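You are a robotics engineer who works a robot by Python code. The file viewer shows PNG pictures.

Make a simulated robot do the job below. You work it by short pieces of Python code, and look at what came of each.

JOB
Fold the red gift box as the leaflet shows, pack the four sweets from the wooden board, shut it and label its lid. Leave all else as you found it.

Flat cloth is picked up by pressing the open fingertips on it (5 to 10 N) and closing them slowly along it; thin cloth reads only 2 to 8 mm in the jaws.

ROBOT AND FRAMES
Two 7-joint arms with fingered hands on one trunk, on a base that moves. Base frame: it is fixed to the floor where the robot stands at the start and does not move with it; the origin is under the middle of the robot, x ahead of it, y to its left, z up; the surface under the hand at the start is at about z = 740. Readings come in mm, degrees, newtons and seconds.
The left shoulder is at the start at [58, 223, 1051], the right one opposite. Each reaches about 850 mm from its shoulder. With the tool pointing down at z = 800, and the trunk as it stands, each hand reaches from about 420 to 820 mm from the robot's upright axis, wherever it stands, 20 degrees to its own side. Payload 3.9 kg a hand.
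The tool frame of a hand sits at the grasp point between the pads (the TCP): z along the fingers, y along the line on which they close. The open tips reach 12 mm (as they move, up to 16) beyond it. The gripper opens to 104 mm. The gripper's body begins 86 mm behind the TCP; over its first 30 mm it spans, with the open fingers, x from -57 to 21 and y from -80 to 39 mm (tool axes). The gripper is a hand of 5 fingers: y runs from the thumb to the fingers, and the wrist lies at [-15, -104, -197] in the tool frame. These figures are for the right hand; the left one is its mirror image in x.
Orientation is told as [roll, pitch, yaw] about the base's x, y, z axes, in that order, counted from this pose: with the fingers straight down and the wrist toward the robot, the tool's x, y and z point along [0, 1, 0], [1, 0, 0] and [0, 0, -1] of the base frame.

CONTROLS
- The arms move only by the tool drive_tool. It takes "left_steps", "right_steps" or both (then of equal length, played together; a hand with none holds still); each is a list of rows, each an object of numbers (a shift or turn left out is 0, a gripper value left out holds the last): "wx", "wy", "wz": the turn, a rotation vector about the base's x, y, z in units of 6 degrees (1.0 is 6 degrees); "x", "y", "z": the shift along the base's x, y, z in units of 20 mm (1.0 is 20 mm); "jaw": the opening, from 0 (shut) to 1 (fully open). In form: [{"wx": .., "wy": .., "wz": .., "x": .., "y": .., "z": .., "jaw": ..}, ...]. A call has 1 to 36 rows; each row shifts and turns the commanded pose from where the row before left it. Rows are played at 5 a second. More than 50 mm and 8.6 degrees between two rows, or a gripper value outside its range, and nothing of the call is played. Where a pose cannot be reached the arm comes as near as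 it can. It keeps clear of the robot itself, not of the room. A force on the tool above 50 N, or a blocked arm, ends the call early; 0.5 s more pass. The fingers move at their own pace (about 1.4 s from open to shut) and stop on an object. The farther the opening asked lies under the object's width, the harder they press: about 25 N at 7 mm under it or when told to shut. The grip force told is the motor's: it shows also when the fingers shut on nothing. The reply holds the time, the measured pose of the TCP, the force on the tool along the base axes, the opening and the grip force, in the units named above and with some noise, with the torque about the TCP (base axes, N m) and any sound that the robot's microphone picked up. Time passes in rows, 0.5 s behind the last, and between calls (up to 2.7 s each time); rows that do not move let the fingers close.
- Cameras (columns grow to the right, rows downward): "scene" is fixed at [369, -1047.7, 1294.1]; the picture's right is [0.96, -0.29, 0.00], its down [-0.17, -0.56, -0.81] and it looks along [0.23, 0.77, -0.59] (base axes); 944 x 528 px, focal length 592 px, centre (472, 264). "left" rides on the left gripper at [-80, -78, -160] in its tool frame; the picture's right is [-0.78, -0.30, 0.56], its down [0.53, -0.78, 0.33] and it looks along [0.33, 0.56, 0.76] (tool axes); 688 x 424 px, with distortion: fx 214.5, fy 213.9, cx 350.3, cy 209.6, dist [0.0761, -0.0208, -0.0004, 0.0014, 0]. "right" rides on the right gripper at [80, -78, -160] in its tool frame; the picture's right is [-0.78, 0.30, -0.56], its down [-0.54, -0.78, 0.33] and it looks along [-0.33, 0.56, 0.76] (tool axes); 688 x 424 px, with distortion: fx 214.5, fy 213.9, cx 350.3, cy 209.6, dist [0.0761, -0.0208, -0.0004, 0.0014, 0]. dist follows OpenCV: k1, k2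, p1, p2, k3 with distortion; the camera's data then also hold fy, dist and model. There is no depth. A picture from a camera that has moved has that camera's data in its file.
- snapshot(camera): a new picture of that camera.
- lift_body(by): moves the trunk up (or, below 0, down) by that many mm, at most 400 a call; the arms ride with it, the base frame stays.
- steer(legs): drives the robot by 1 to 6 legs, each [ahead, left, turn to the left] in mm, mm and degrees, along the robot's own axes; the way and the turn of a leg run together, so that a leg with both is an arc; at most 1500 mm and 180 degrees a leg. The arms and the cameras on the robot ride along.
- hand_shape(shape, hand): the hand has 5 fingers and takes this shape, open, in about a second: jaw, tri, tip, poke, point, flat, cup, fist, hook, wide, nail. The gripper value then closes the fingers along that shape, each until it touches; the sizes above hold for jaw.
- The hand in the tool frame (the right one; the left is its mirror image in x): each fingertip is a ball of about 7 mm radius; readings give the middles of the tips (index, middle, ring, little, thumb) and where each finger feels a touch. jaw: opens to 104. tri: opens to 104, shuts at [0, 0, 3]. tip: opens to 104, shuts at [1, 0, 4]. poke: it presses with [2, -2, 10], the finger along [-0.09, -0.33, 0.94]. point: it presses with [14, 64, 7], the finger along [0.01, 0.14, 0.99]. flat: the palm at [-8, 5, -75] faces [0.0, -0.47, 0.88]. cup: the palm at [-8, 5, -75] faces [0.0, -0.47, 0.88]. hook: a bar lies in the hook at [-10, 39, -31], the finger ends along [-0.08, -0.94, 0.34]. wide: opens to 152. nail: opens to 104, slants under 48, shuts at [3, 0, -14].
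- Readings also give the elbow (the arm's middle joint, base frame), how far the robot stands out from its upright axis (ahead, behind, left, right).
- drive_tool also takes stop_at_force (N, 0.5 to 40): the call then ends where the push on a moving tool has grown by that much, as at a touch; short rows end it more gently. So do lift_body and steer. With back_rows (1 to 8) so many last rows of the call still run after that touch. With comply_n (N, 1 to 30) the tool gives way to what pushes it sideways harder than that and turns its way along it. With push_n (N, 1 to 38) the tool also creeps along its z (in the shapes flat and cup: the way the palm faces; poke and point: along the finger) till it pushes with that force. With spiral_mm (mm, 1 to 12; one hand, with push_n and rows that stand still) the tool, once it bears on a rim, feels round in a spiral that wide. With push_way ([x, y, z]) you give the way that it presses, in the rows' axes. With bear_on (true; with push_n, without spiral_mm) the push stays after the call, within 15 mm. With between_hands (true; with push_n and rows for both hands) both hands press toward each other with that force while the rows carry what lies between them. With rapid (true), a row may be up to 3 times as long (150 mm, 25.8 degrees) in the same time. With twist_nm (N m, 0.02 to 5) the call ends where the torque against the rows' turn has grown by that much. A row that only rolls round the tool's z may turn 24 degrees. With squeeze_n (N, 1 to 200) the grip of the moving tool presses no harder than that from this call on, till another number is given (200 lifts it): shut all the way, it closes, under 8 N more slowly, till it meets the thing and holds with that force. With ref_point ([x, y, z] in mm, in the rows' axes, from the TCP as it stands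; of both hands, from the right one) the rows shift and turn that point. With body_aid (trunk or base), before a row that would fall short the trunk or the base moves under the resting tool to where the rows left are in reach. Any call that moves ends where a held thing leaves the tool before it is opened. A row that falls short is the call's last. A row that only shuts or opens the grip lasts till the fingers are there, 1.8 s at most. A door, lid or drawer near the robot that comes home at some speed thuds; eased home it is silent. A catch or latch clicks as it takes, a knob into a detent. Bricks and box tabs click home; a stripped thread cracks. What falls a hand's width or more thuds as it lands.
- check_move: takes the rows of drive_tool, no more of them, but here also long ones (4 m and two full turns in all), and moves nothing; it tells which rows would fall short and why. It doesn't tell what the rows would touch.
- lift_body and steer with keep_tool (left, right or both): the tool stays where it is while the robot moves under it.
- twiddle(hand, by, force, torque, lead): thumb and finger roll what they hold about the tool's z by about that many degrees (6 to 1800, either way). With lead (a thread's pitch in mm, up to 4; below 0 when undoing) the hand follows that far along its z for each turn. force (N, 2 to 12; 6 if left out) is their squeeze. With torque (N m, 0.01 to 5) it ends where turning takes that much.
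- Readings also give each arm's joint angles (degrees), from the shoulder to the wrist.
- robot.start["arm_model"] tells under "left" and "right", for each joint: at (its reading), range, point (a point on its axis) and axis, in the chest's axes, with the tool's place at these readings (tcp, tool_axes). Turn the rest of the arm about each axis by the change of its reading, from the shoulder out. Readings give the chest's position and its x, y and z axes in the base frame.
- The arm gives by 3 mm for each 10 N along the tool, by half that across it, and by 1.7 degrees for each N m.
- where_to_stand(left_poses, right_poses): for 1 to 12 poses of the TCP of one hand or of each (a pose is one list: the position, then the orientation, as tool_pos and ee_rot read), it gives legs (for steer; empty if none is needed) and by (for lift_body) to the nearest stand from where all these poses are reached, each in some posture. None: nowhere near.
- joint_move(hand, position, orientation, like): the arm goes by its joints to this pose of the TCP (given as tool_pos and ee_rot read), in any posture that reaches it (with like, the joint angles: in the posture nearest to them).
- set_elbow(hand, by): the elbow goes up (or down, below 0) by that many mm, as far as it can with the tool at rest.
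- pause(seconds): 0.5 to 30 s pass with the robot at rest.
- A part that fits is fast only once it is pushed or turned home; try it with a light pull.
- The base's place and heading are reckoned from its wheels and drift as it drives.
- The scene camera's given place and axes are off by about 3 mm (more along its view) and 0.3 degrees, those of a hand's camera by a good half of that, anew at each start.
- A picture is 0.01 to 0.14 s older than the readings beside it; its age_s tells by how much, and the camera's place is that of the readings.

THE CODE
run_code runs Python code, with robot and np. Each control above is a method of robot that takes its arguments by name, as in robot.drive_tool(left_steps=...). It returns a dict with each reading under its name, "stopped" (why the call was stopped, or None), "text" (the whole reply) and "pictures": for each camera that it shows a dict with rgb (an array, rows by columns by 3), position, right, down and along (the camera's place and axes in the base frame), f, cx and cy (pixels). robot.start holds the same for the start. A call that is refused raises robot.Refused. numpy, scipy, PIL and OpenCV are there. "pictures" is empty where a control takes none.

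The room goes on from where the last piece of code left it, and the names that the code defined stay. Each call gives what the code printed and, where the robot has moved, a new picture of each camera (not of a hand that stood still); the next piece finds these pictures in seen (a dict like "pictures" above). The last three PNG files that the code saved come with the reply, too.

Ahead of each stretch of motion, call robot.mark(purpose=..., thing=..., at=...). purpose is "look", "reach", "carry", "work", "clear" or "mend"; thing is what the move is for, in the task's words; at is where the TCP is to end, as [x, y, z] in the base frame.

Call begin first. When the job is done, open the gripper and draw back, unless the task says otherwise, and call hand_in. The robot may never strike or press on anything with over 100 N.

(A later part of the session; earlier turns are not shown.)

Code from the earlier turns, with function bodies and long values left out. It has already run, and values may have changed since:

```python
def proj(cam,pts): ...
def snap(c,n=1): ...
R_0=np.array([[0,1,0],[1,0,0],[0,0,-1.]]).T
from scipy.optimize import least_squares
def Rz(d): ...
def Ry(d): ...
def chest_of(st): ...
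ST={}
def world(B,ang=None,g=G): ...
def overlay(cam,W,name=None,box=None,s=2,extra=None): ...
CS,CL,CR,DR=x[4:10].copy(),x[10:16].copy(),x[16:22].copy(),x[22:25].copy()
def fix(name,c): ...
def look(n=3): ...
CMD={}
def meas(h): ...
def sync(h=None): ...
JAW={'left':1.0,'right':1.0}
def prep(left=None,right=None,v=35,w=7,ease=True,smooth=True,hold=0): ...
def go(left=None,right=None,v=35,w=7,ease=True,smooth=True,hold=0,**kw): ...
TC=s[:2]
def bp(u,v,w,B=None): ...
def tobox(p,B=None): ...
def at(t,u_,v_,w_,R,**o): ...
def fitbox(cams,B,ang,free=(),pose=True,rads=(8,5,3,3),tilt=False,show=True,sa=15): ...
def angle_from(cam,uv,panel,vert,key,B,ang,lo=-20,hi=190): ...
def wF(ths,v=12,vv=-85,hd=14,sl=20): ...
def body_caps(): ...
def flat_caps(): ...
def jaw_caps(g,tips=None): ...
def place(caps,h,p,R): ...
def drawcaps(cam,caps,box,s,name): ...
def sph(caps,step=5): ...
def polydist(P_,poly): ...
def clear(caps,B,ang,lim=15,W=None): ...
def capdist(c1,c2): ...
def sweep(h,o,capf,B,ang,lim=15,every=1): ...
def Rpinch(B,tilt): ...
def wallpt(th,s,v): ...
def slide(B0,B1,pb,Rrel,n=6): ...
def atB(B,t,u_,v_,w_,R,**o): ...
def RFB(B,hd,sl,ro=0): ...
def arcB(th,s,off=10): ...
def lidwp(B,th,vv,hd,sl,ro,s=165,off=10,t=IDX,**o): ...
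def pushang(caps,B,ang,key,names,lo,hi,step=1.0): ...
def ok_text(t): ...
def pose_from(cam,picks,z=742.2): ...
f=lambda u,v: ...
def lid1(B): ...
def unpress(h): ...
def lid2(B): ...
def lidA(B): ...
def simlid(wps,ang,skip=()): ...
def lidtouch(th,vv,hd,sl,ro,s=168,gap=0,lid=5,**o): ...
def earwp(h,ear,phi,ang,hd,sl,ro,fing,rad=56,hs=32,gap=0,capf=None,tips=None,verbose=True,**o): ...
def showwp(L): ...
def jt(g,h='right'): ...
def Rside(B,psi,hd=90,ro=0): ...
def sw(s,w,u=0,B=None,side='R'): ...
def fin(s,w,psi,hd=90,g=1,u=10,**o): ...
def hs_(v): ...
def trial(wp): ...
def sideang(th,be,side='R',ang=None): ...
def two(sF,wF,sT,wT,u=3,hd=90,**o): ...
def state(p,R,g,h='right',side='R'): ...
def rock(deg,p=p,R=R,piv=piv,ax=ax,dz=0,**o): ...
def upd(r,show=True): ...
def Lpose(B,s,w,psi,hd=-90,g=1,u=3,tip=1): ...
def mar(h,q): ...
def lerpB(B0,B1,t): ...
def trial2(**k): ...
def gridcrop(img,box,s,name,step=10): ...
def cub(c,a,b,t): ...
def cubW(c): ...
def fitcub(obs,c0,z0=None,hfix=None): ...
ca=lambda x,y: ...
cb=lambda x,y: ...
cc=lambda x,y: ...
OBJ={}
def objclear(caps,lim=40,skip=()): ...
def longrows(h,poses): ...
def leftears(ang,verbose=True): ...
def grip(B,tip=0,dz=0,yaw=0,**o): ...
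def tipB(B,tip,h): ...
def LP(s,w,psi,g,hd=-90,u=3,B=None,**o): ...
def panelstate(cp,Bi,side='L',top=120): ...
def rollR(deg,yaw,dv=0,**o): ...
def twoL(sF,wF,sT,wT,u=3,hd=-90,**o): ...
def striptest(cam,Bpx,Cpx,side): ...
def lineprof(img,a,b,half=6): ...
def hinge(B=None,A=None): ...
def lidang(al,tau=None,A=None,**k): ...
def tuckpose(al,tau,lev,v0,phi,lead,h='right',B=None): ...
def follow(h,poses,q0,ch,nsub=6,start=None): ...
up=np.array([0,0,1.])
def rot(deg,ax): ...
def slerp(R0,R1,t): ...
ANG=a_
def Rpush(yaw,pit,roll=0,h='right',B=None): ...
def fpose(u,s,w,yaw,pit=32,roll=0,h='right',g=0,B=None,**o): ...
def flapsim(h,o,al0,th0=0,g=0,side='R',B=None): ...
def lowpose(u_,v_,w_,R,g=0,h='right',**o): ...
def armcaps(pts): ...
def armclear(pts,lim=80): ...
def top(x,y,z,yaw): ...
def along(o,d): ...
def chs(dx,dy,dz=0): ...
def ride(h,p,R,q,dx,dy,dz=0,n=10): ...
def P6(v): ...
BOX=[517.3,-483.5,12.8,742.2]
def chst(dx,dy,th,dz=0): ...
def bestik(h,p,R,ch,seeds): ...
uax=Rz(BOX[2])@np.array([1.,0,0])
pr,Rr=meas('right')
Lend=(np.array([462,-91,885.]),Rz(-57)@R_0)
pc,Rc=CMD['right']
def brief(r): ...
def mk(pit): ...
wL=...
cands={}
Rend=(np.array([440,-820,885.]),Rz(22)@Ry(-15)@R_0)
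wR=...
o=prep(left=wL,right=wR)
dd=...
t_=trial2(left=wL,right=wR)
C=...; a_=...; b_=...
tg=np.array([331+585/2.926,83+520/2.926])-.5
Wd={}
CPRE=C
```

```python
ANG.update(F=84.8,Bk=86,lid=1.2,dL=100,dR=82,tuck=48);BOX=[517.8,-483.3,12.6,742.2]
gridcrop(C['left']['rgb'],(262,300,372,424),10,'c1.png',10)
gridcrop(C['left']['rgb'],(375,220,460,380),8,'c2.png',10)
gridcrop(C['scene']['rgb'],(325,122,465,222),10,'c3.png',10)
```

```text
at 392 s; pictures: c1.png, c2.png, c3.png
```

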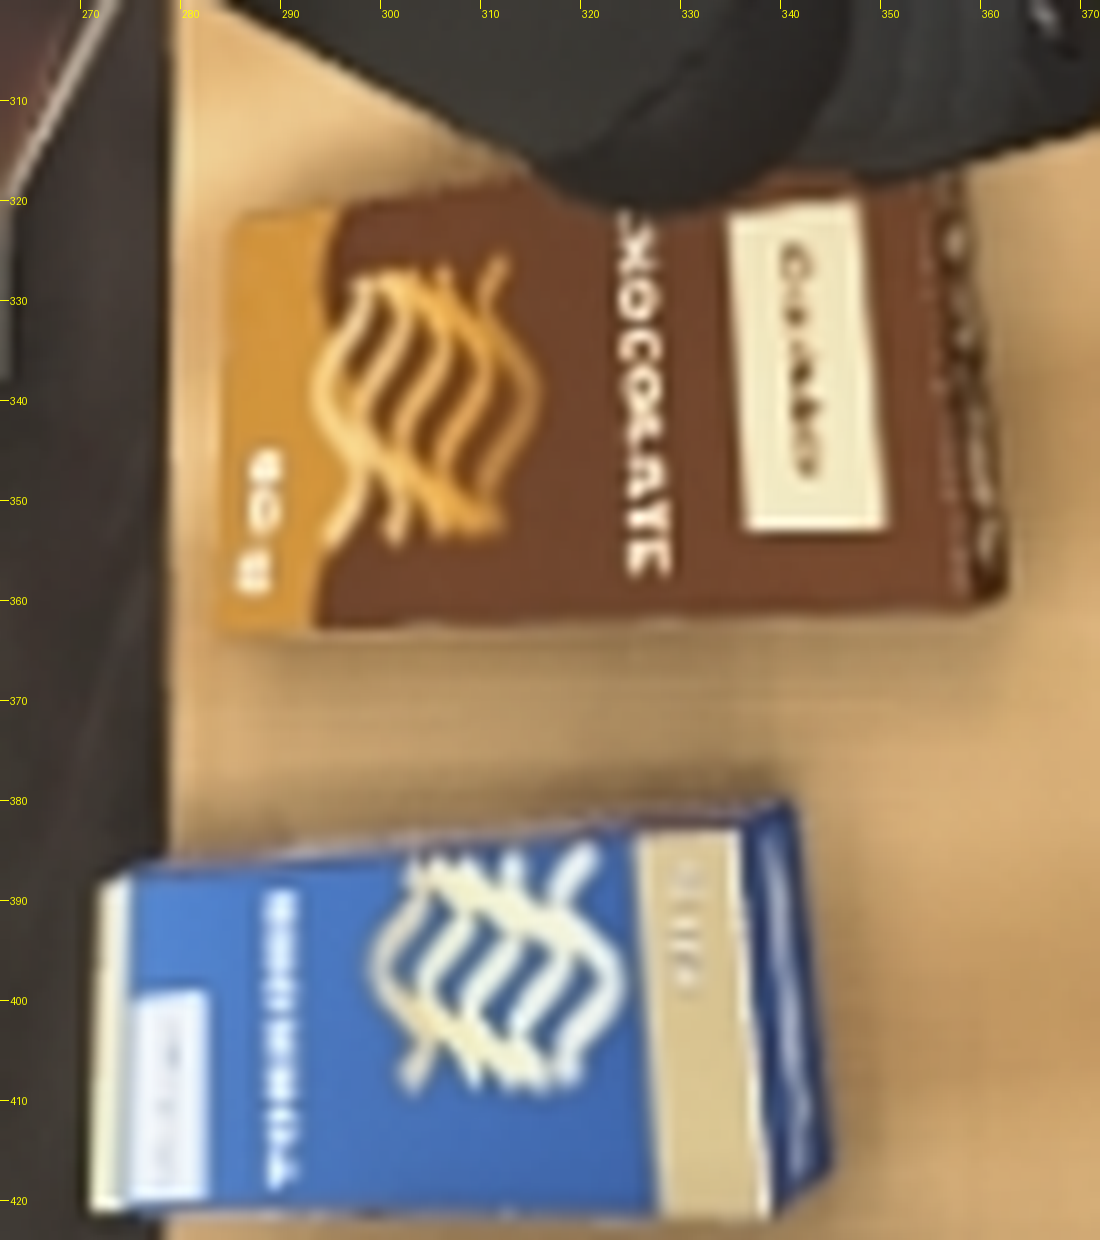

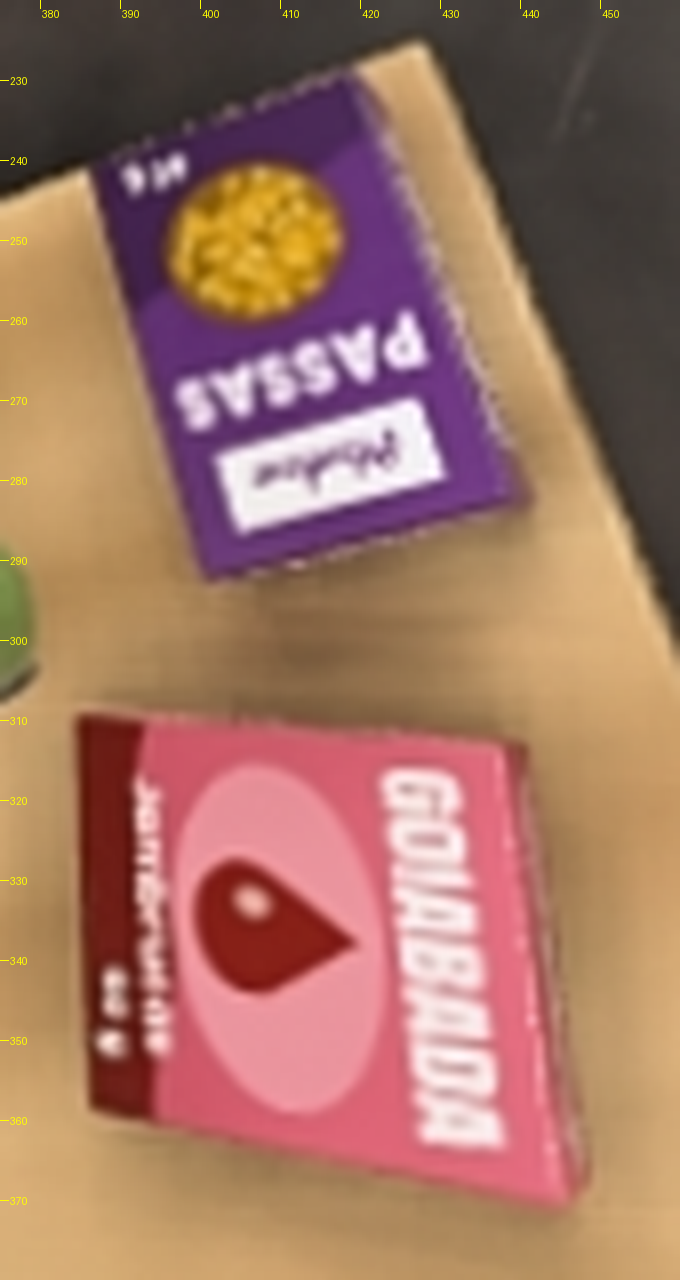

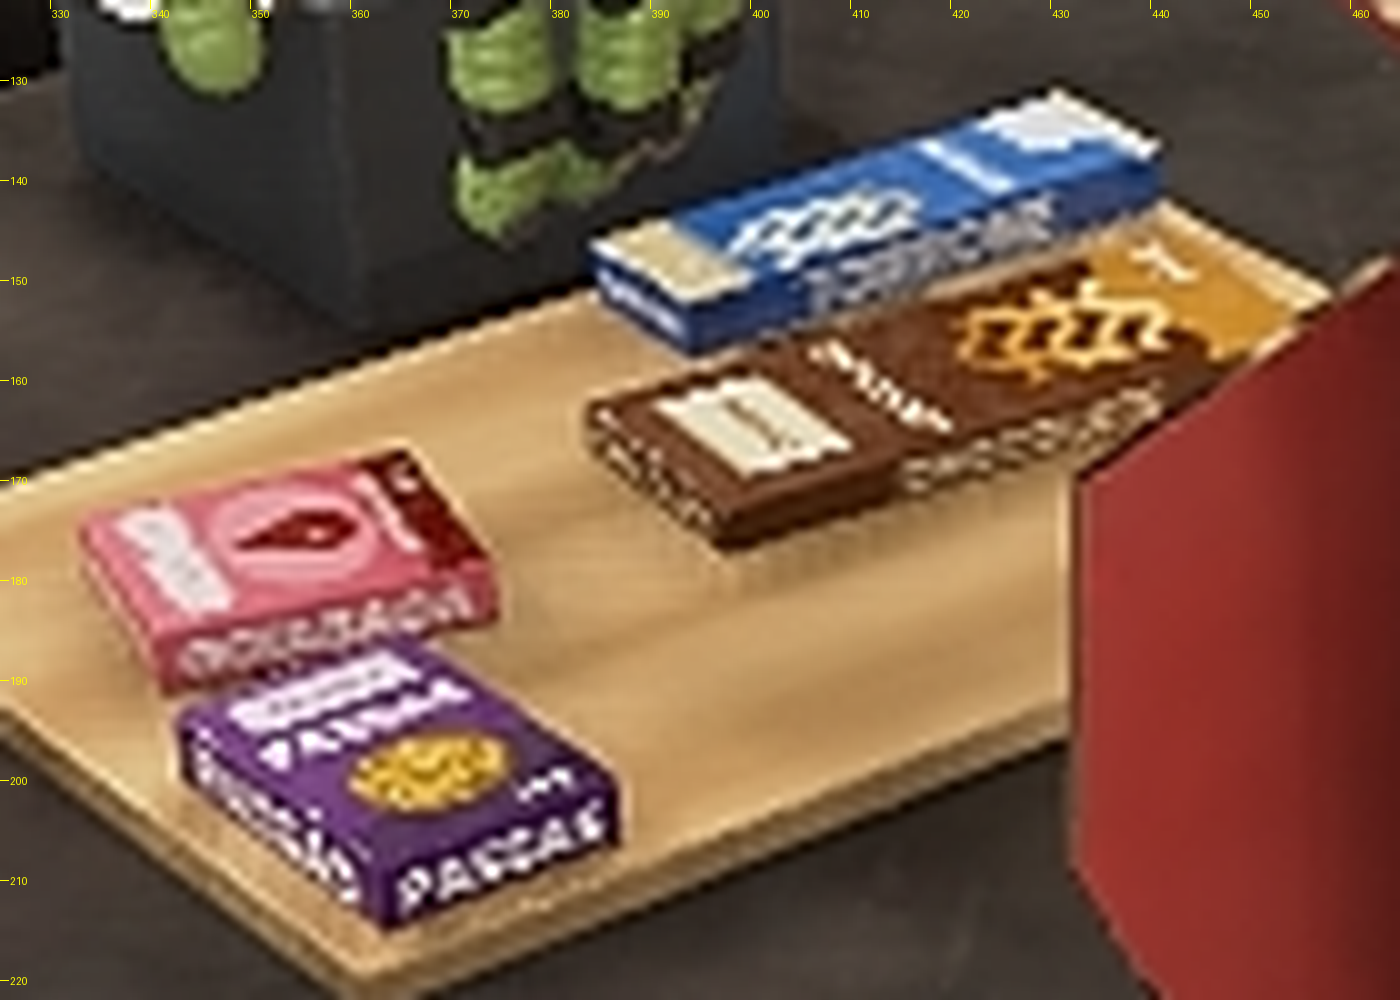

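```python
L_,S_=C['left'],C['scene']
OB={'chocolate':[(L_,(1,-1,1),(284.8,321.8)),(L_,(1,1,1),(283.5,363.2)),(L_,(-1,1,1),(359.2,361.2)),(L_,(-1,1,0),(363,359.5)),(S_,(-1,1,1),(383.5,162)),(S_,(-1,-1,1),(397.5,172.8)),(S_,(-1,-1,0),(397.8,177.3)),(S_,(-1,1,0),(383.7,166.7)),(S_,(1,1,1),(440,144.8))],
'torrone':[(L_,(1,-1,1),(272,388.2)),(L_,(1,1,1),(271,421.3)),(L_,(-1,1,1),(339.2,422)),(L_,(-1,-1,1),(335.8,383)),(L_,(-1,-1,0),(341.3,379.8)),(L_,(-1,1,0),(345.6,416.8)),(S_,(-1,1,1),(384,146.3)),(S_,(-1,-1,1),(394,152.3)),(S_,(1,1,1),(431,131)),(S_,(1,-1,1),(441.3,136.8)),(S_,(-1,-1,0),(394,157.7)),(S_,(1,-1,0),(441.5,141.7)),(S_,(-1,1,0),(384.5,151.7))],
'goiabada':[(L_,(1,-1,1),(384.5,309.3)),(L_,(1,1,1),(386.3,358.7)),(L_,(-1,-1,1),(437.9,312.8)),(L_,(-1,1,1),(446.3,371.2)),(L_,(-1,-1,0),(441,313.1)),(L_,(-1,1,0),(449,368.7)),(S_,(-1,1,1),(332.8,173.5)),(S_,(1,1,1),(365.8,166.8)),(S_,(1,-1,1),(374.5,178)),(S_,(-1,-1,1),(341,185.5)),(S_,(-1,-1,0),(341.5,191.7)),(S_,(1,-1,0),(374.8,184.2))],
'passas':[(L_,(1,-1,1),(386,241)),(L_,(-1,-1,1),(418.7,228.3)),(L_,(1,1,1),(400.6,292.7)),(L_,(-1,1,1),(438.5,282.9)),(L_,(-1,1,0),(441.9,282.9)),(S_,(-1,1,1),(342.8,193.2)),(S_,(1,1,1),(367,185.8)),(S_,(1,-1,1),(387,199.8)),(S_,(-1,-1,1),(363,208.2)),(S_,(-1,-1,0),(363.3,215)),(S_,(1,-1,0),(387,206.5)),(S_,(-1,1,0),(343.3,199.8))]}
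NEW={}
for k,ob in OB.items():
    print(k,OBJ[k]);NEW[k]=[float(x) for x in fitcub([(c,i,np.array(uv)) for c,i,uv in ob],OBJ[k])]
```

```text
chocolate [np.float64(583.5687643668747), np.float64(33.21155274104668), np.float64(19.49075961291123), np.float64(139.67757944349168), np.float64(55.679243456308306), np.float64(748.8132731470421), np.float64(9.257656057507765)]
[582.9  27.8  19.3 137.2  55.7 752.3  10.6] res 1.67
torrone [np.float64(584.5888532042379), np.float64(110.82957704596328), np.float64(23.825272636573267), np.float64(121.85832299761721), np.float64(37.09183359598018), np.float64(748.8132731470421), np.float64(12.148402525836655)]
[584.6 102.3  22.9 119.7  35.2 753.4  13. ] res 1.04
goiabada [np.float64(444.26330119406174), np.float64(-11.123329888827104), np.float64(10.52125067080537), np.float64(65.59598511642352), np.float64(50.927338274242835), np.float64(748.8132731470421), np.float64(13.109120671065472)]
[445.2 -14.2  10.   64.7  51.6 750.8  13.1] res 0.69
passas [np.float64(453.6451089341372), np.float64(-96.18449836457683), np.float64(22.34021055867567), np.float64(49.018436767636615), np.float64(69.41916162499403), np.float64(748.8132731470421), np.float64(14.12467958040954)]
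[453.8 -99.5  23.2  48.6  68.9 751.2  13.5] res 1.03
at 392 s; pictures: none, as the robot has not moved
```

```python
OBJ.update(NEW);OBJ['board'][6]=12.;OBJ['disp'][1]-=7;OBJ['label'][1]-=7
robot.mark(purpose='reach',thing='chocolate on the wooden board',at=[545.,-10.,882.])
r=upd(robot.steer(legs=[[-23,200,-13]]));sync()
print(ST['robot x, y, heading'],ST['stands out'])
C=look(4)
Wd={}
for k in('passas','goiabada','chocolate','torrone'): Wd.update({k+str(n):v for n,v in cubW(OBJ[k]).items()})
overlay(C['left'],Wd,'c2.png')
```

```text
t 393.3 stopped: None
  left [545.9, -7.9, 880.7] [0.0, 0.0, -69.9] F [0.1, 1.1, 0.0] M [-0.02, -0.02, 0.0] gap 62.9 0.1 q [130, 79, -121, 89, 125, -66, -55]
  right [358.2, -714.8, 884.2] [-0.1, -14.3, 9.5] F [0.0, 0.5, 0.1] M [-0.01, -0.01, -0.01] gap 0.0 24.7 q [135, 91, -125, 129, 72, -41, 23]
[-18.7, -315.3, -13.2] [547.0, 424.0, 606.0, 612.0]
c2.png box (309, 129, 573, 424) scale 3.729
at 393 s; pictures: scene, right, left, c2.png
```

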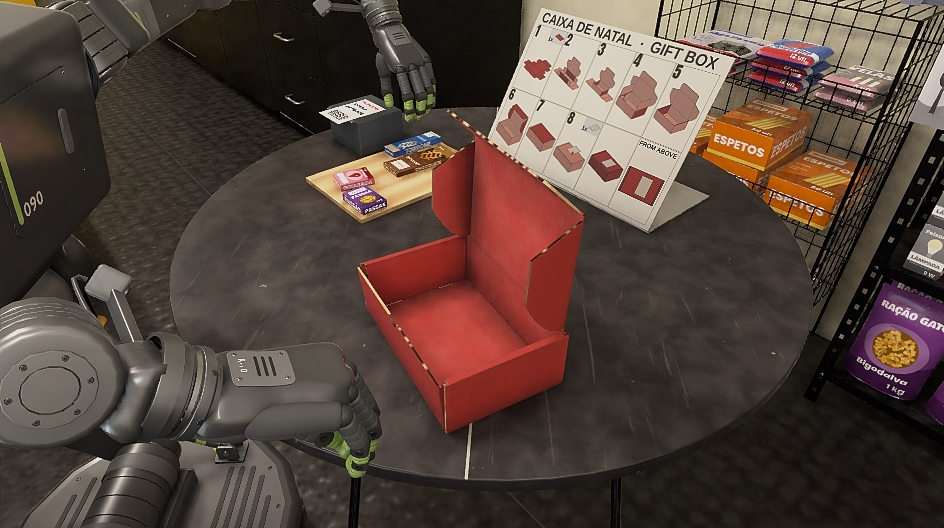

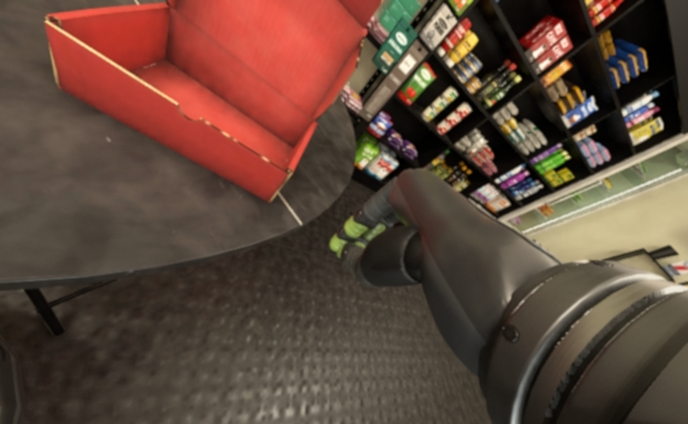

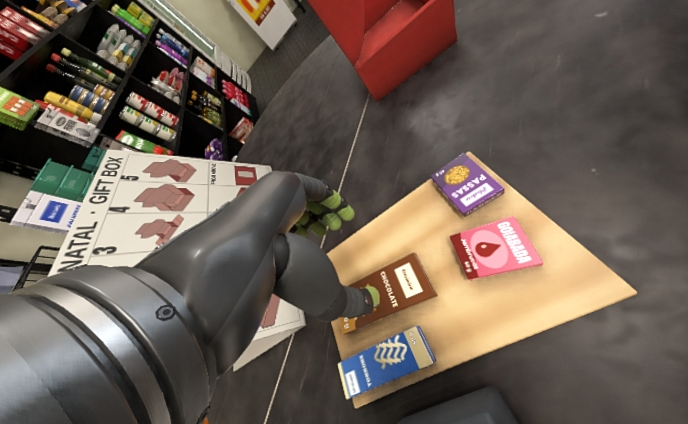

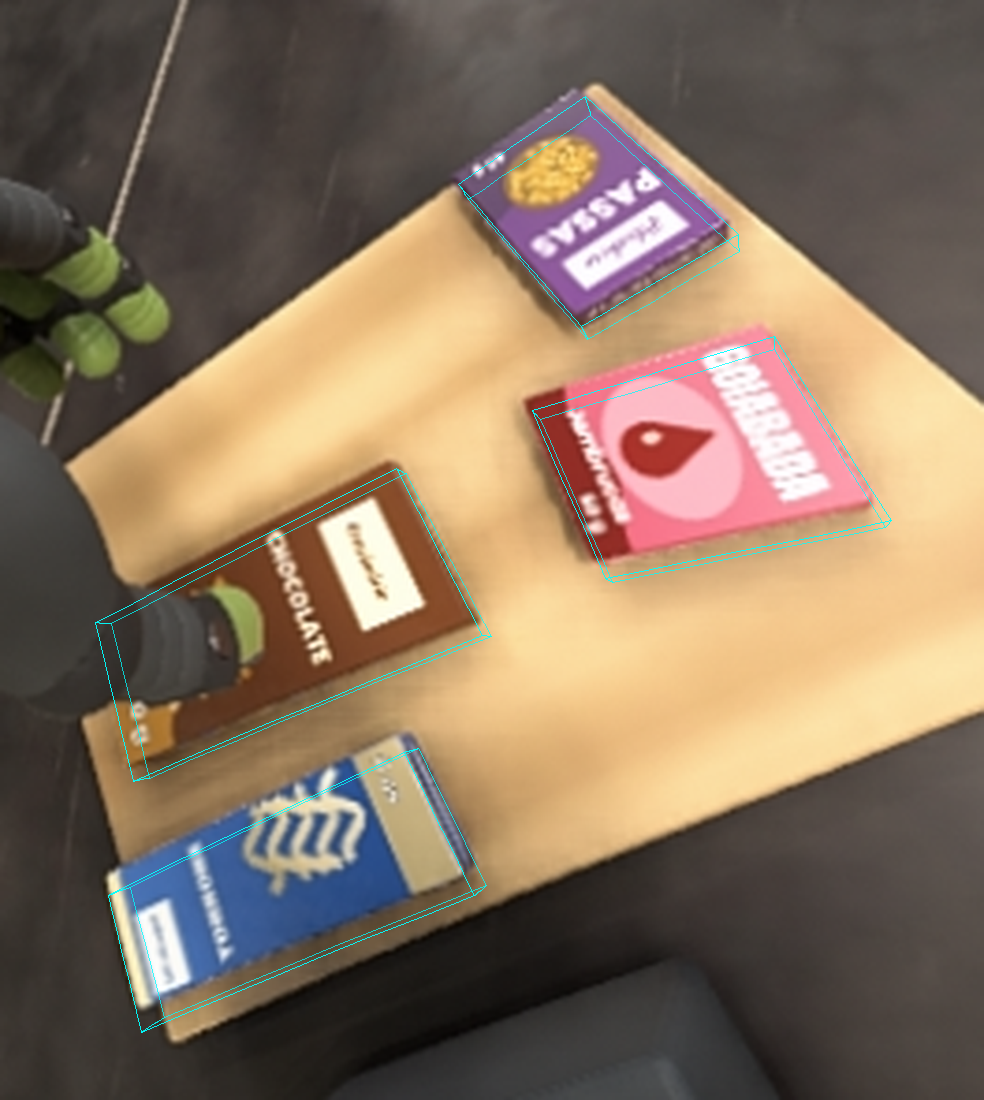

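```python
def px(x,y): return np.array([309+x/3.729,129+y/3.729])
ob=[('passas',(1,-1,1),px(453,178)),('passas',(-1,-1,1),px(578,90)),('passas',(-1,1,1),px(727,222)),('passas',(1,1,1),px(578,316)),
('goiabada',(1,-1,1),px(525,400)),('goiabada',(-1,-1,1),px(765,324)),('goiabada',(-1,1,1),px(872,503)),('goiabada',(1,1,1),px(600,563)),
('chocolate',(-1,-1,1),px(390,462)),('chocolate',(-1,1,1),px(480,622)),
('torrone',(1,-1,1),px(107,875)),('torrone',(1,1,1),px(142,1005)),('torrone',(-1,1,1),px(463,876)),('torrone',(-1,-1,1),px(400,735))]
cB=np.array([-17,-513,0.])
def mv(p,d): return Rz(d[2])@(np.array(p)-cB)+cB+np.array([d[0],d[1],d[3] if len(d)>3 else 0])
for nz in(0,1):
    s=least_squares(lambda d:np.concatenate([proj(C['left'],mv(cub(OBJ[k],*i),d))-uv for k,i,uv in ob]),np.zeros(3+nz));print(s.x.round(2),np.abs(s.fun).max().round(2),np.sqrt((s.fun**2).mean()).round(2),'shift at choc',(mv([583,28,760],s.x)-[583,28,760]).round(1),'at box',(mv([518,-483,760],s.x)-[518,-483,760]).round(1))
for cams in([C['left']],[C['right']],[C['left'],C['right']]): fitbox(cams,BOX,ANG,[],rads=(6,4,3))
for cams in([CPRE['left']],[CPRE['right']],[CPRE['left'],CPRE['right']]): fitbox(cams,BOX,ANG,[],rads=(6,4,3))
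print(BOX)
```

```text
[ 0.14 -3.18 -0.13] 1.68 0.78 shift at choc [ 1.4 -4.5  0. ] at box [ 0.2 -4.4  0. ]
[ 0.66 -3.67 -0.09 -2.  ] 1.33 0.65 shift at choc [ 1.5 -4.7 -2. ] at box [ 0.7 -4.6 -2. ]
fit [ 519.5 -484.1   12.4  742.2    0.     0. ] {} n [142] res 0.49
fit [ 518.  -486.2   12.7  742.2    0.     0. ] {} n [276] res 0.8
fit [ 518.2 -485.2   12.   742.2    0.     0. ] {} n [146, 268] res 0.72
fit [ 516.5 -480.4   11.6  742.2    0.     0. ] {} n [188] res 0.31
fit [ 516.9 -484.3   12.6  742.2    0.     0. ] {} n [183] res 0.23
fit [ 517.4 -482.4   11.8  742.2    0.     0. ] {} n [182, 184] res 0.83
[517.8, -483.3, 12.6, 742.2]
at 393 s; pictures: none, as the robot has not moved
```

```python
d_=np.array([0.5,-3.3,-0.11])
for k in OBJ:
    q=mv([OBJ[k][0],OBJ[k][1],0],d_);OBJ[k]=[float(q[0]),float(q[1]),OBJ[k][2]+d_[2]]+[float(x) for x in OBJ[k][3:]]
DR=DR+np.array([0.5,-3.1,-0.11]);BOX=[518.6,-486.2,12.5,742.2];TC=np.array(TC)+[1,-4.5]
uax=Rz(BOX[2])@np.array([1.,0,0]);vax=Rz(BOX[2])@np.array([0,1.,0])
tp=np.array(ST['left_fingertips']);print(tp, OBJ['chocolate'])
ZB=751.0
def graspose(k,yaw,xo,z,roll=0):
    c=OBJ[k];R=Rz(yaw)@Ry(roll)@R_0;return np.array([c[0],c[1],z])-R[:,0]*xo,R
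c=OBJ['chocolate'];pg,Rg=graspose('chocolate',c[2]-90,7,ZB+12,-1.0)
SAG=np.array([1.0,1.3,-2.5])
print(pg,objclear(place(jaw_caps(0.62),'left',pg,Rg),20))
wL=[(pg+up*32-SAG*[1,1,0],Rg,dict(jaw=0.62))]
print(trial2(left=wL))
robot.mark(purpose='reach',thing='chocolate on the wooden board',at=[float(x) for x in pg])
r=go(left=wL,v=30)
cl=fix('left',snap('left',3));pm,Rm=meas('left');tp=np.array(ST['left_fingertips']);print(tp)
Wd={}
for k in('goiabada','chocolate','torrone'): Wd.update({k+str(n):v for n,v in cubW(OBJ[k]).items()})
tw=pm+tp@Rm.T;foot=tw.copy();foot[:,2]=ZB+7
overlay(cl,Wd,'c2.png',box=(250,170,560,424),s=4,extra=list(tw)+list(foot))
```

```text
[[ -6.4  39.    3.8]
 [ 11.2  39.1   4.1]
 [ 28.6  38.8   1.2]
 [ 42.4  42.  -12.8]
 [  0.7 -39.7   2.3]] [584.4256900074702, 23.303503089046057, np.float64(19.237327215525415), 137.2349359866081, 55.73167631524204, 752.3146704933083, 10.59586323729588]
[577.81655658  20.99713034 763.        ] {'board': (-1, 'T'), 'chocolate': (3, 'I'), 'torrone': (1, 'T')}
4 rows: every row is in reach
t 394.8 stopped: None
  left [576.9, 16.9, 794.5] [0.2, -0.9, -70.9] F [0.0, 0.0, 0.3] M [0.0, -0.01, 0.02] gap 62.9 0.0 q [114, 74, -120, 76, 135, -59, -74]
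  right [358.4, -717.4, 883.5] [0.1, -14.3, 9.5] F [0.1, 0.0, 0.1] M [0.0, 0.01, 0.01] gap 0.0 24.4 q [135, 91, -125, 129, 71, -42, 24]
   left rows 5 off [ 0.1 -2.8 -0.5] 0.3
[[ -6.4  39.    3.8]
 [ 11.2  39.1   4.1]
 [ 28.6  38.8   1.2]
 [ 42.4  42.  -12.8]
 [  0.7 -39.7   2.3]]
c2.png box (250, 170, 560, 424) scale 4
at 395 s; pictures: scene, left, c2.png
```

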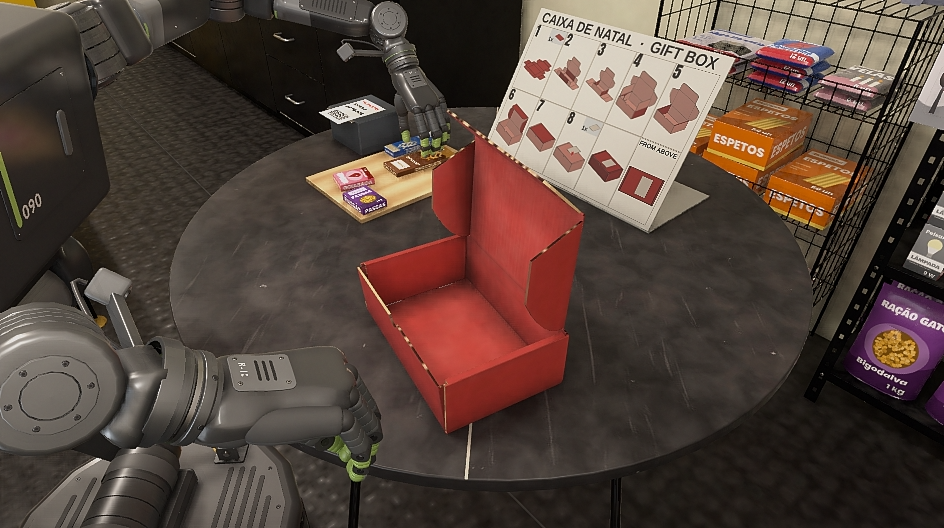

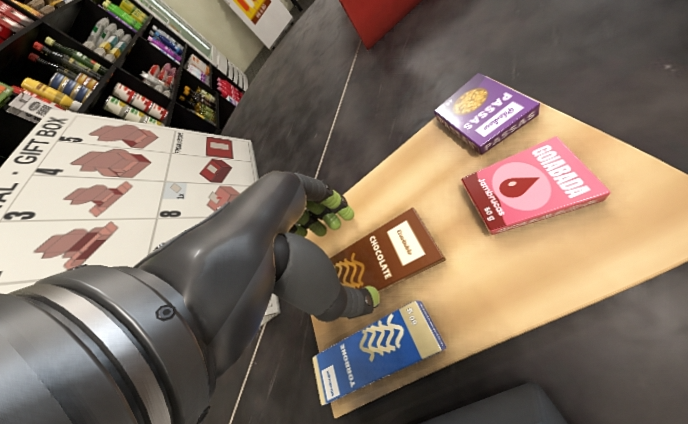

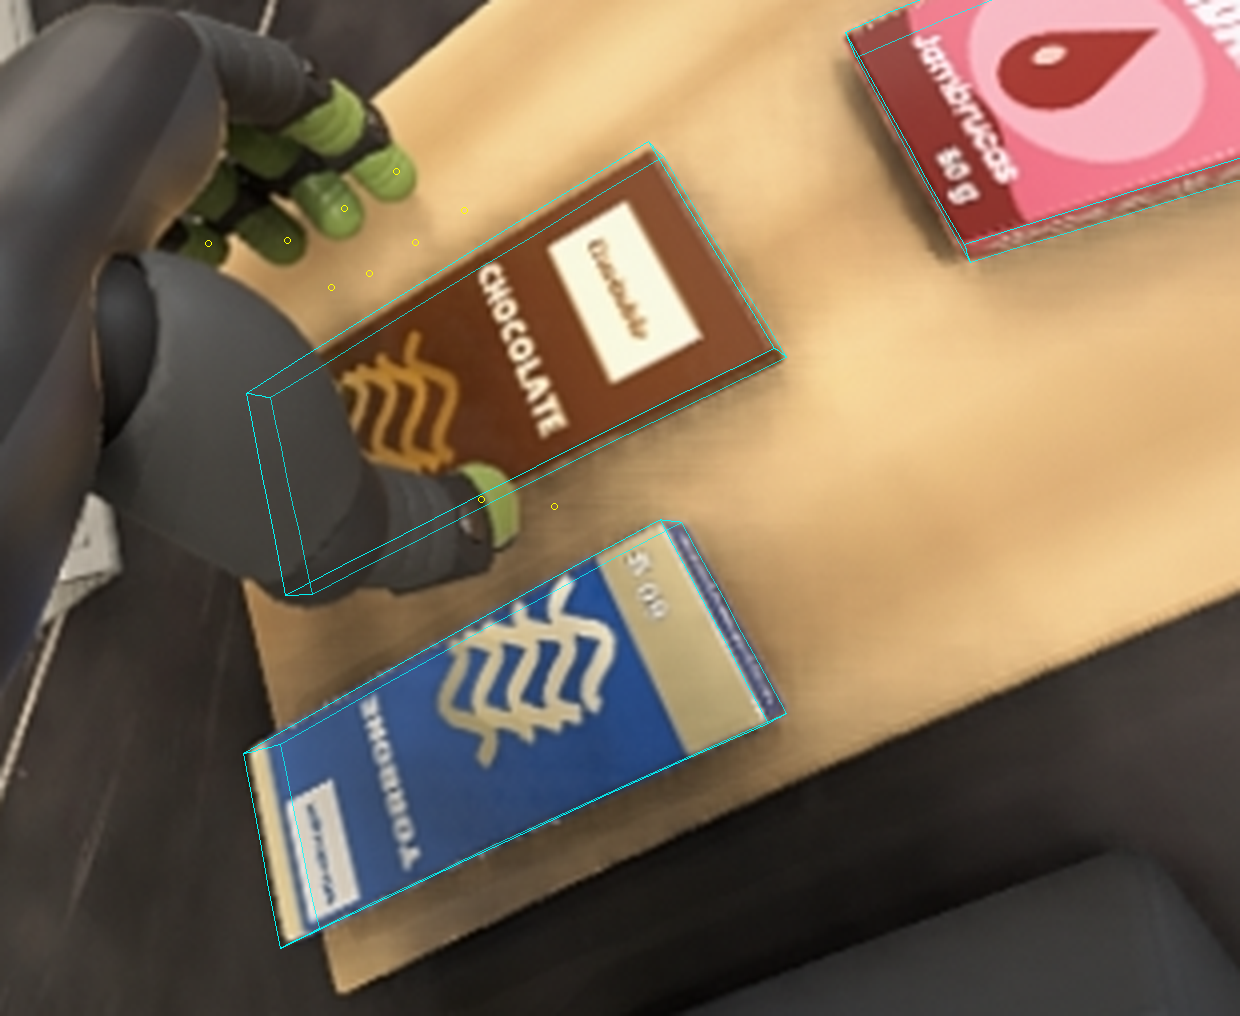

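```python
pc,Rc=CMD['left'];off=pm-pc
tgt=pg-off*[1,1,0]+Rg[:,1]*0.3
robot.mark(purpose='reach',thing='chocolate on the wooden board',at=[float(x) for x in pg])
r=go(left=[(tgt+up*14,Rg,dict(v=10)),(tgt+up*4,Rg,dict(v=6)),(tgt-up*5,Rg,dict(v=4))],stop_at_force=3,ease=False)
print(ST['left_fingertips'])
r=upd(robot.drive_tool(left_steps=[{'jaw':0.35}]*3,push_n=2,squeeze_n=12));JAW['left']=0.35;sync('left')
print(ST['left_fingertips'])
```

```text
t 397.1 stopped: stopped in row 6 (left hand): the force on the tool changed by as much as was asked; the commanded pose now lies on the row's line, as far along as the tool got
  left [578.3, 21.7, 761.4] [0.2, -0.7, -70.9] F [0.6, -0.4, 1.3] M [0.02, 0.01, -0.04] gap 63.4 0.0 q [108, 73, -119, 73, 138, -56, -78]
  right [358.3, -717.4, 883.3] [0.1, -14.3, 9.5] F [-0.2, 0.4, 0.3] M [0.02, 0.0, 0.01] gap 0.0 25.3 q [135, 91, -125, 129, 71, -42, 24]
  > left_touch: [-, -, -, -, [-3.1, -46.3, 6.9]]
  > stopped in row 6 (left hand): the force on the tool changed by as much as was asked; the commanded pose now lies on the row's line, as far along as the tool got
   left rows 6 off [ 0.5 -1.8  3.4] 0.4
[[-6.4, 39.0, 3.8], [11.2, 39.1, 4.1], [28.6, 38.8, 1.2], [42.4, 42.0, -12.8], [0.7, -39.7, 2.3]]
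t 398.5 stopped: None
  left [576.6, 20.1, 761.7] [0.2, -0.7, -70.9] F [0.7, 0.6, 2.0] M [0.08, 0.04, 0.01] gap 50.0 11.4 q [108, 73, -119, 73, 138, -56, -78]
  right [358.1, -717.5, 883.5] [0.1, -14.3, 9.5] F [0.1, 0.7, -0.7] M [-0.04, 0.0, -0.01] gap 0.0 25.4 q [135, 91, -125, 129, 71, -42, 24]
  > left_mean force: [0.01, 0.47, 1.37]
  > left_touch: [[-6.3, 27.5, 4.5], [11.4, 26.8, 4.8], [27.2, 26.7, 2.2], -, [-0.9, -29.7, 3.9]]
  > right_mean force: [0.07, 0.31, -0.27]
[[-6.1, 33.1, 4.4], [10.4, 33.1, 4.1], [27.3, 31.7, -0.9], [42.0, 29.2, -11.9], [0.2, -32.7, 3.1]]
at 399 s; pictures: scene, left
```

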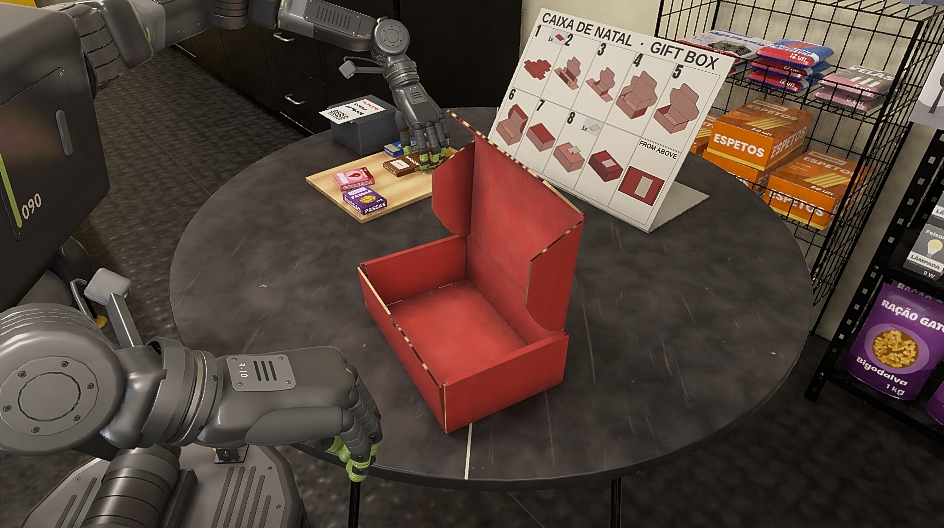

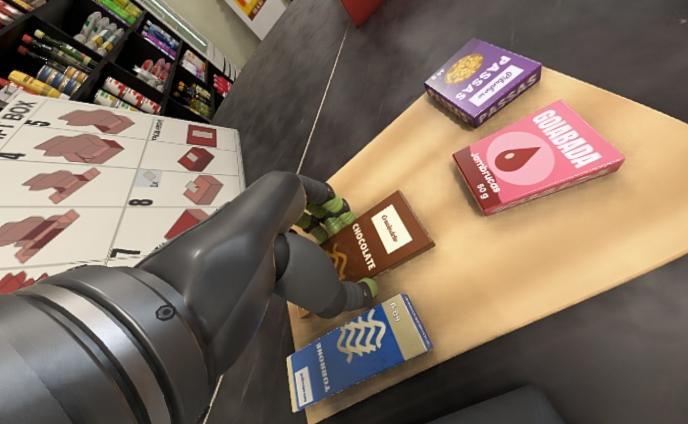

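```python
def barcaps(L,W,h,xo,yo,zb):
    "a held sweet, in right-hand tool axes (mirrored by place)"
    return [('sweet',np.array([-(xo-L/2+h/2),yo+s*(W/2-h/2),zb-h/2]),np.array([-(xo+L/2-h/2),yo+s*(W/2-h/2),zb-h/2]),h/2+1) for s in(-1,0,1)]
def sweep2(h,o,extra=[],lim=15,skip=(),every=1):
    rows,P_,RR=o[h];g=JAW[h]
    for i in range(len(P_)):
        if i: g=rows[i-1].get('jaw',g)
        caps=place(jaw_caps(max(g,GMIN))+extra,h,P_[i],RR[i].as_matrix());c={**clear(caps,BOX,ANG,lim),**objclear(caps,lim,skip)}
        if c and i%every==0: print(i,tobox(P_[i]).round().astype(int).tolist(),c)
pm,Rm=meas('left');hd=BOX[2];Rb=Rz(hd)@Ry(-0.7)@R_0
def Ry_(y): return Rz(y)@Ry(-0.7)@R_0
wC=[(pm+up*16,Rm,dict(v=9)),(pm+up*70+[-25,-25,0],Ry_(-62)),(bp(-30,300,118),Ry_(-28)),(bp(-62,165,118),Ry_(-4)),(bp(-58,45,116),Ry_(hd-2)),(bp(-5,-5,104),Rb,dict(v=30)),(bp(11,-7,62),Rb,dict(v=24)),(bp(11,-7,26),Rb,dict(v=18))]
GMIN=0.5;ex=barcaps(137,56,10.6,7,-1.3,10.7)
o=prep(left=wC);sweep2('left',o,ex,20,skip=('chocolate',));print(trial2(left=wC))
oo=follow('left',[x[:2] for x in wC],ST['left_joint angles'],chest_of(ST))
for q,wv,pts_ in oo: print('  ',q.round().astype(int).tolist(),round(wv,1),pts_[3].round(),armclear(pts_))
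pr,Rr=meas('right');print(capdist(place(jaw_caps(0),'right',pr,Rr),place(jaw_caps(.5),'left',*wC[-1][:2])),capdist(place(jaw_caps(0),'right',pr,Rr),place(jaw_caps(.5),'left',*wC[-3][:2])))
```

```text
0 [166, 482, 19] {'table': (9, 'sweet'), 'board': (-2, 'sweet'), 'torrone': (6, 'T')}
1 [166, 482, 24] {'table': (14, 'sweet'), 'board': (3, 'sweet'), 'torrone': (7, 'T')}
2 [164, 480, 34] {'board': (13, 'sweet'), 'torrone': (10, 'T')}
17 [-60, 109, 117] {'dL': (8, 'Mp')}
18 [-59, 76, 116] {'dL': (12, 'Rp')}
22 [-2, -4, 91] {'lid': (15, 'Mp')}
23 [7, -6, 72] {'Bk': (19, 'M'), 'lid': (5, 'Mp')}
24 [10, -7, 52] {'Bk': (3, 'Mp'), 'lid': (1, 'Mp')}
25 [11, -7, 36] {'Bk': (-1, 'Mp'), 'lid': (2, 'Mp')}
26 [11, -7, 26] {'floor': (13, 'M'), 'Bk': (-2, 'Mp'), 'lid': (9, 'Mp'), 'table': (16, 'M')}
26 rows: every row is in reach
   [92, 75, -94, 75, 127, -61, -71] 0.1 [ 262.  172. 1034.] {}
   [92, 82, -85, 91, 116, -60, -48] 0.0 [ 227.  190. 1043.] {}
   [93, 71, -81, 141, 59, -72, 59] 0.8 [ 279.  160. 1038.] {}
   [104, 31, -93, 129, 56, -98, 105] 0.4 [ 408.  -27. 1069.] {}
   [113, 5, -103, 101, 68, -94, 119] 0.0 [ 405. -171. 1124.] {}
   [111, -1, -106, 81, 68, -88, 110] 0.0 [ 399. -205. 1111.] {}
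   [104, -1, -106, 78, 62, -86, 109] 0.0 [ 404. -205. 1073.] {'tuck': (74, 'fore')}
   [98, -1, -105, 76, 56, -86, 109] 0.0 [ 404. -206. 1039.] {'tuck': (78, 'fore')}
(110, 'Ip', 'cam') (121, 'palm', 'cam')
at 399 s; pictures: scene
```

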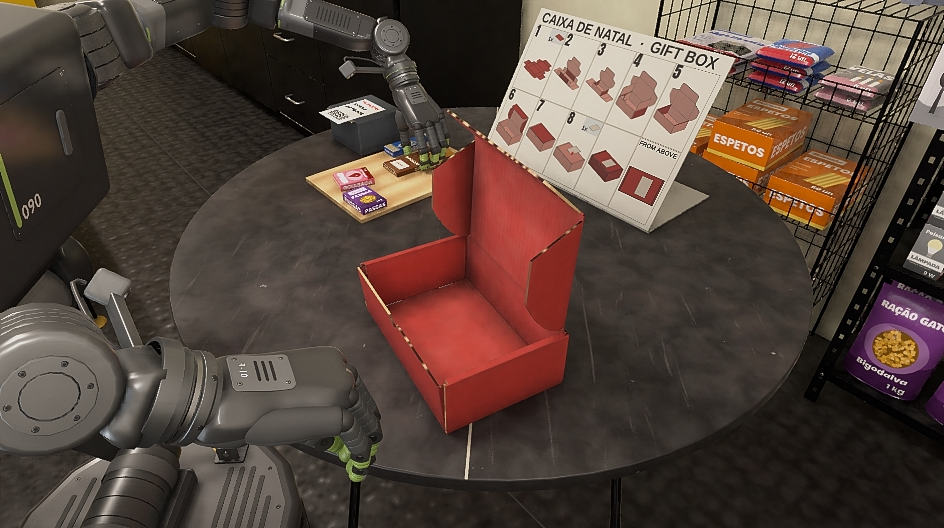

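```python
wC=[(pm+up*16,Rm,dict(v=9)),(pm+up*70+[-20,-25,0],Ry_(-64)),(bp(15,310,118),Ry_(-38)),(bp(-62,180,118),Ry_(-10)),(bp(-66,55,116),Ry_(hd-3)),(bp(-12,-4,102),Rb,dict(v=30)),(bp(1,-7,60),Rb,dict(v=24)),(bp(2,-7,24),Rb,dict(v=18))]
o=prep(left=wC);sweep2('left',o,ex,14,skip=('chocolate',));t_=trial2(left=wC);print(t_)
if 'every row' in t_:
    robot.mark(purpose='carry',thing='chocolate',at=[float(x) for x in bp(2,-7,11.5)])
    r=go(left=wC);print(tobox(meas('left')[0]).round(1),ST['left_fingertips'])
```

```text
0 [166, 482, 19] {'table': (9, 'sweet'), 'board': (-2, 'sweet'), 'torrone': (6, 'T')}
1 [166, 482, 24] {'board': (3, 'sweet'), 'torrone': (7, 'T')}
2 [164, 480, 35] {'board': (14, 'sweet'), 'torrone': (11, 'T')}
17 [-65, 86, 116] {'dL': (13, 'Mp')}
23 [1, -7, 51] {'Bk': (11, 'Mp'), 'lid': (10, 'Mp')}
24 [2, -7, 35] {'Bk': (8, 'Mp'), 'lid': (11, 'Mp')}
25 [2, -7, 24] {'floor': (11, 'M'), 'Bk': (7, 'Mp')}
25 rows: every row is in reach
t 404.5 stopped: None
  left [523.1, -492.5, 765.8] [0.0, -1.1, 12.6] F [-0.8, -0.3, -1.4] M [0.0, -0.01, -0.01] gap 50.1 12.2 q [101, -1, -108, 79, 58, -85, 112]
  right [358.3, -719.1, 883.4] [0.2, -14.3, 9.4] F [0.4, -0.3, 0.3] M [-0.02, 0.01, 0.0] gap 0.0 24.7 q [135, 91, -126, 129, 71, -42, 24]
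  > left_touch: [[-6.1, 28.2, 4.1], [10.9, 27.7, 4.5], [26.8, 26.6, 1.7], -, [-0.5, -27.4, 2.9]]
   left rows 25 off [ 1.   0.1 -1.2] 0.4
[ 3.  -7.1 22.8] [[-6.1, 33.1, 4.4], [10.4, 33.1, 4.1], [28.0, 32.0, 0.0], [42.0, 29.2, -11.9], [0.2, -32.7, 3.1]]
at 405 s; pictures: scene, left
```

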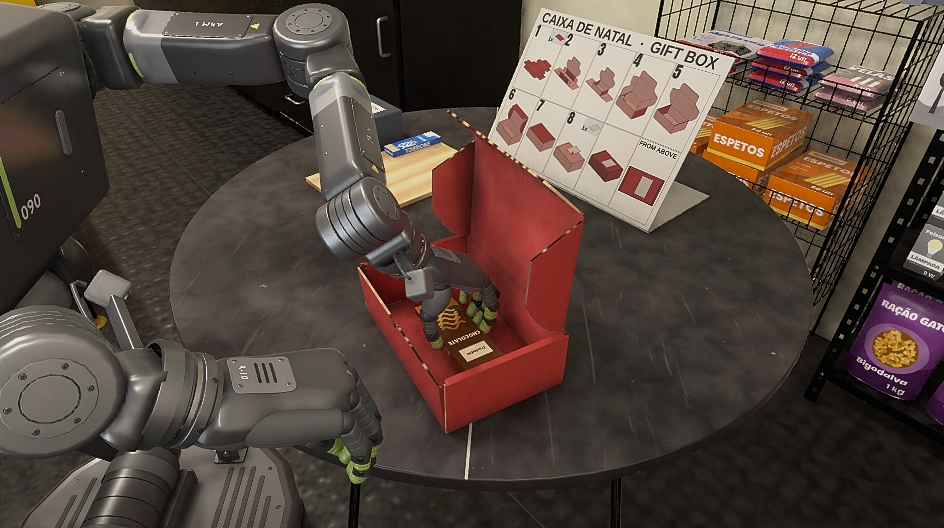

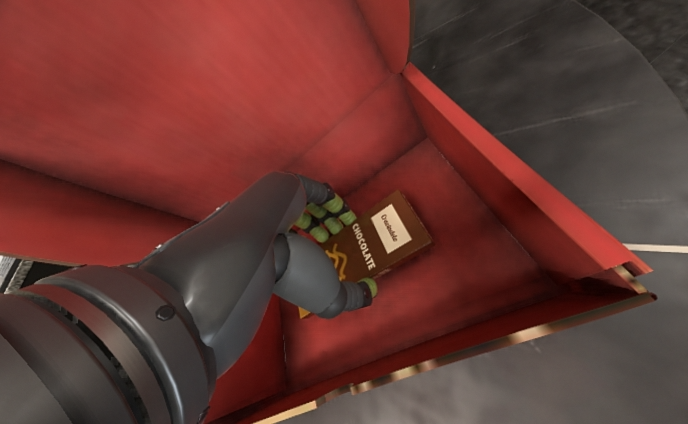

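```python
pc,Rc=CMD['left']
robot.mark(purpose='carry',thing='chocolate',at=[float(x) for x in bp(2,-7,11.5)])
r=go(left=[(pc-up*7,Rc,dict(v=5)),(pc-up*17,Rc,dict(v=4))],stop_at_force=2.5,ease=False)
pm,Rm=meas('left');print('set at',tobox(pm).round(1));WSET=tobox(pm)[2]
robot.mark(purpose='clear',thing='chocolate',at=[float(x) for x in bp(-12,-4,102)])
r=upd(robot.drive_tool(left_steps=[{'jaw':0.64,'z':0.02}]));JAW['left']=0.64;sync('left')
c=OBJ['goiabada'];pg,Rg=graspose('goiabada',c[2],7,ZB+11,-0.7)
wB=[(pm+up*22,Rm,dict(v=18,jaw=0.64)),(bp(-3,-6,75),Rm),(bp(-18,0,108),Rm,dict(jaw=0.64)),(bp(-66,60,118),Ry_(hd)),(bp(-58,185,116),Ry_(11)),(pg+up*60+[0,-45,0],Rg,dict(jaw=0.74)),(pg+up*30,Rg,dict(v=25,jaw=0.74))]
GMIN=0.6;o=prep(left=wB);sweep2('left',o,[],10,skip=('chocolate',));t_=trial2(left=wB);print(t_)
if 'every row' in t_:
    robot.mark(purpose='reach',thing='goiabada on the wooden board',at=[float(x) for x in pg])
    r=go(left=wB)
    def check(keys,box=None):
        cl=fix('left',snap('left',3));pm,Rm=meas('left');tp=np.array(ST['left_fingertips']);Wd={}
        for k in keys: Wd.update({k+str(n):v for n,v in cubW(OBJ[k]).items()})
        tw=pm+tp@Rm.T;foot=tw.copy();foot[:,2]=ZB+7
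        overlay(cl,Wd,'c2.png',box=box or (250,130,560,400),s=4,extra=list(tw)+list(foot));return cl
    cl=check(['goiabada','passas'])
```

```text
t 405.9 stopped: stopped in row 4 (left hand): the force on the tool changed by as much as was asked; the commanded pose now lies on the row's line, as far along as the tool got
  left [520.9, -490.5, 755.9] [0.0, -1.0, 12.7] F [0.2, 0.1, -1.0] M [0.05, -0.03, 0.02] gap 49.9 12.4 q [99, -1, -108, 78, 57, -85, 113]
  right [358.5, -719.1, 883.2] [0.2, -14.3, 9.4] F [0.2, 0.8, -0.6] M [0.02, -0.01, 0.0] gap 0.0 25.0 q [135, 91, -126, 129, 71, -42, 24]
  > left_touch: [[-6.0, 28.4, 4.2], [11.0, 28.4, 4.3], [28.2, 26.9, 2.0], -, [0.1, -28.3, 3.0]]
  > stopped in row 4 (left hand): the force on the tool changed by as much as was asked; the commanded pose now lies on the row's line, as far along as the tool got
   left rows 4 off [-1.2  2.1  5.9] 0.4
set at [ 1.3 -4.7 12.9]
t 407.1 stopped: None
  left [520.5, -490.8, 755.7] [0.0, -1.1, 12.6] F [0.0, 0.4, 0.1] M [0.01, 0.01, -0.05] gap 66.1 0.1 q [99, -1, -108, 78, 57, -84, 113]
  right [358.3, -719.0, 883.5] [0.2, -14.3, 9.4] F [0.0, -0.2, -0.5] M [-0.01, 0.04, 0.01] gap 0.0 24.7 q [135, 91, -126, 129, 71, -42, 24]
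0 [1, -5, 13] {'floor': (0, 'T'), 'Bk': (5, 'Mp'), 'table': (3, 'T')}
1 [1, -5, 24] {'Bk': (5, 'Mp')}
2 [0, -5, 45] {'Bk': (8, 'Mp'), 'lid': (8, 'Mp')}
7 [-63, 85, 117] {'dL': (6, 'Mp')}
20 rows: every row is in reach
t 412.2 stopped: None
  left [449.2, -25.0, 793.4] [-0.1, -0.3, 9.9] F [-1.5, 0.5, 0.3] M [-0.04, -0.03, -0.01] gap 76.5 0.1 q [109, 94, -113, 137, 42, -69, 77]
  right [358.2, -717.4, 883.8] [0.1, -14.3, 9.5] F [-0.2, -0.5, 0.4] M [-0.02, 0.01, 0.01] gap 0.0 24.2 q [135, 91, -126, 129, 71, -42, 24]
   left rows 20 off [1.3 0.3 1.4] 0.4
c2.png box (250, 130, 560, 400) scale 4
at 412 s; pictures: scene, left, c2.png
```

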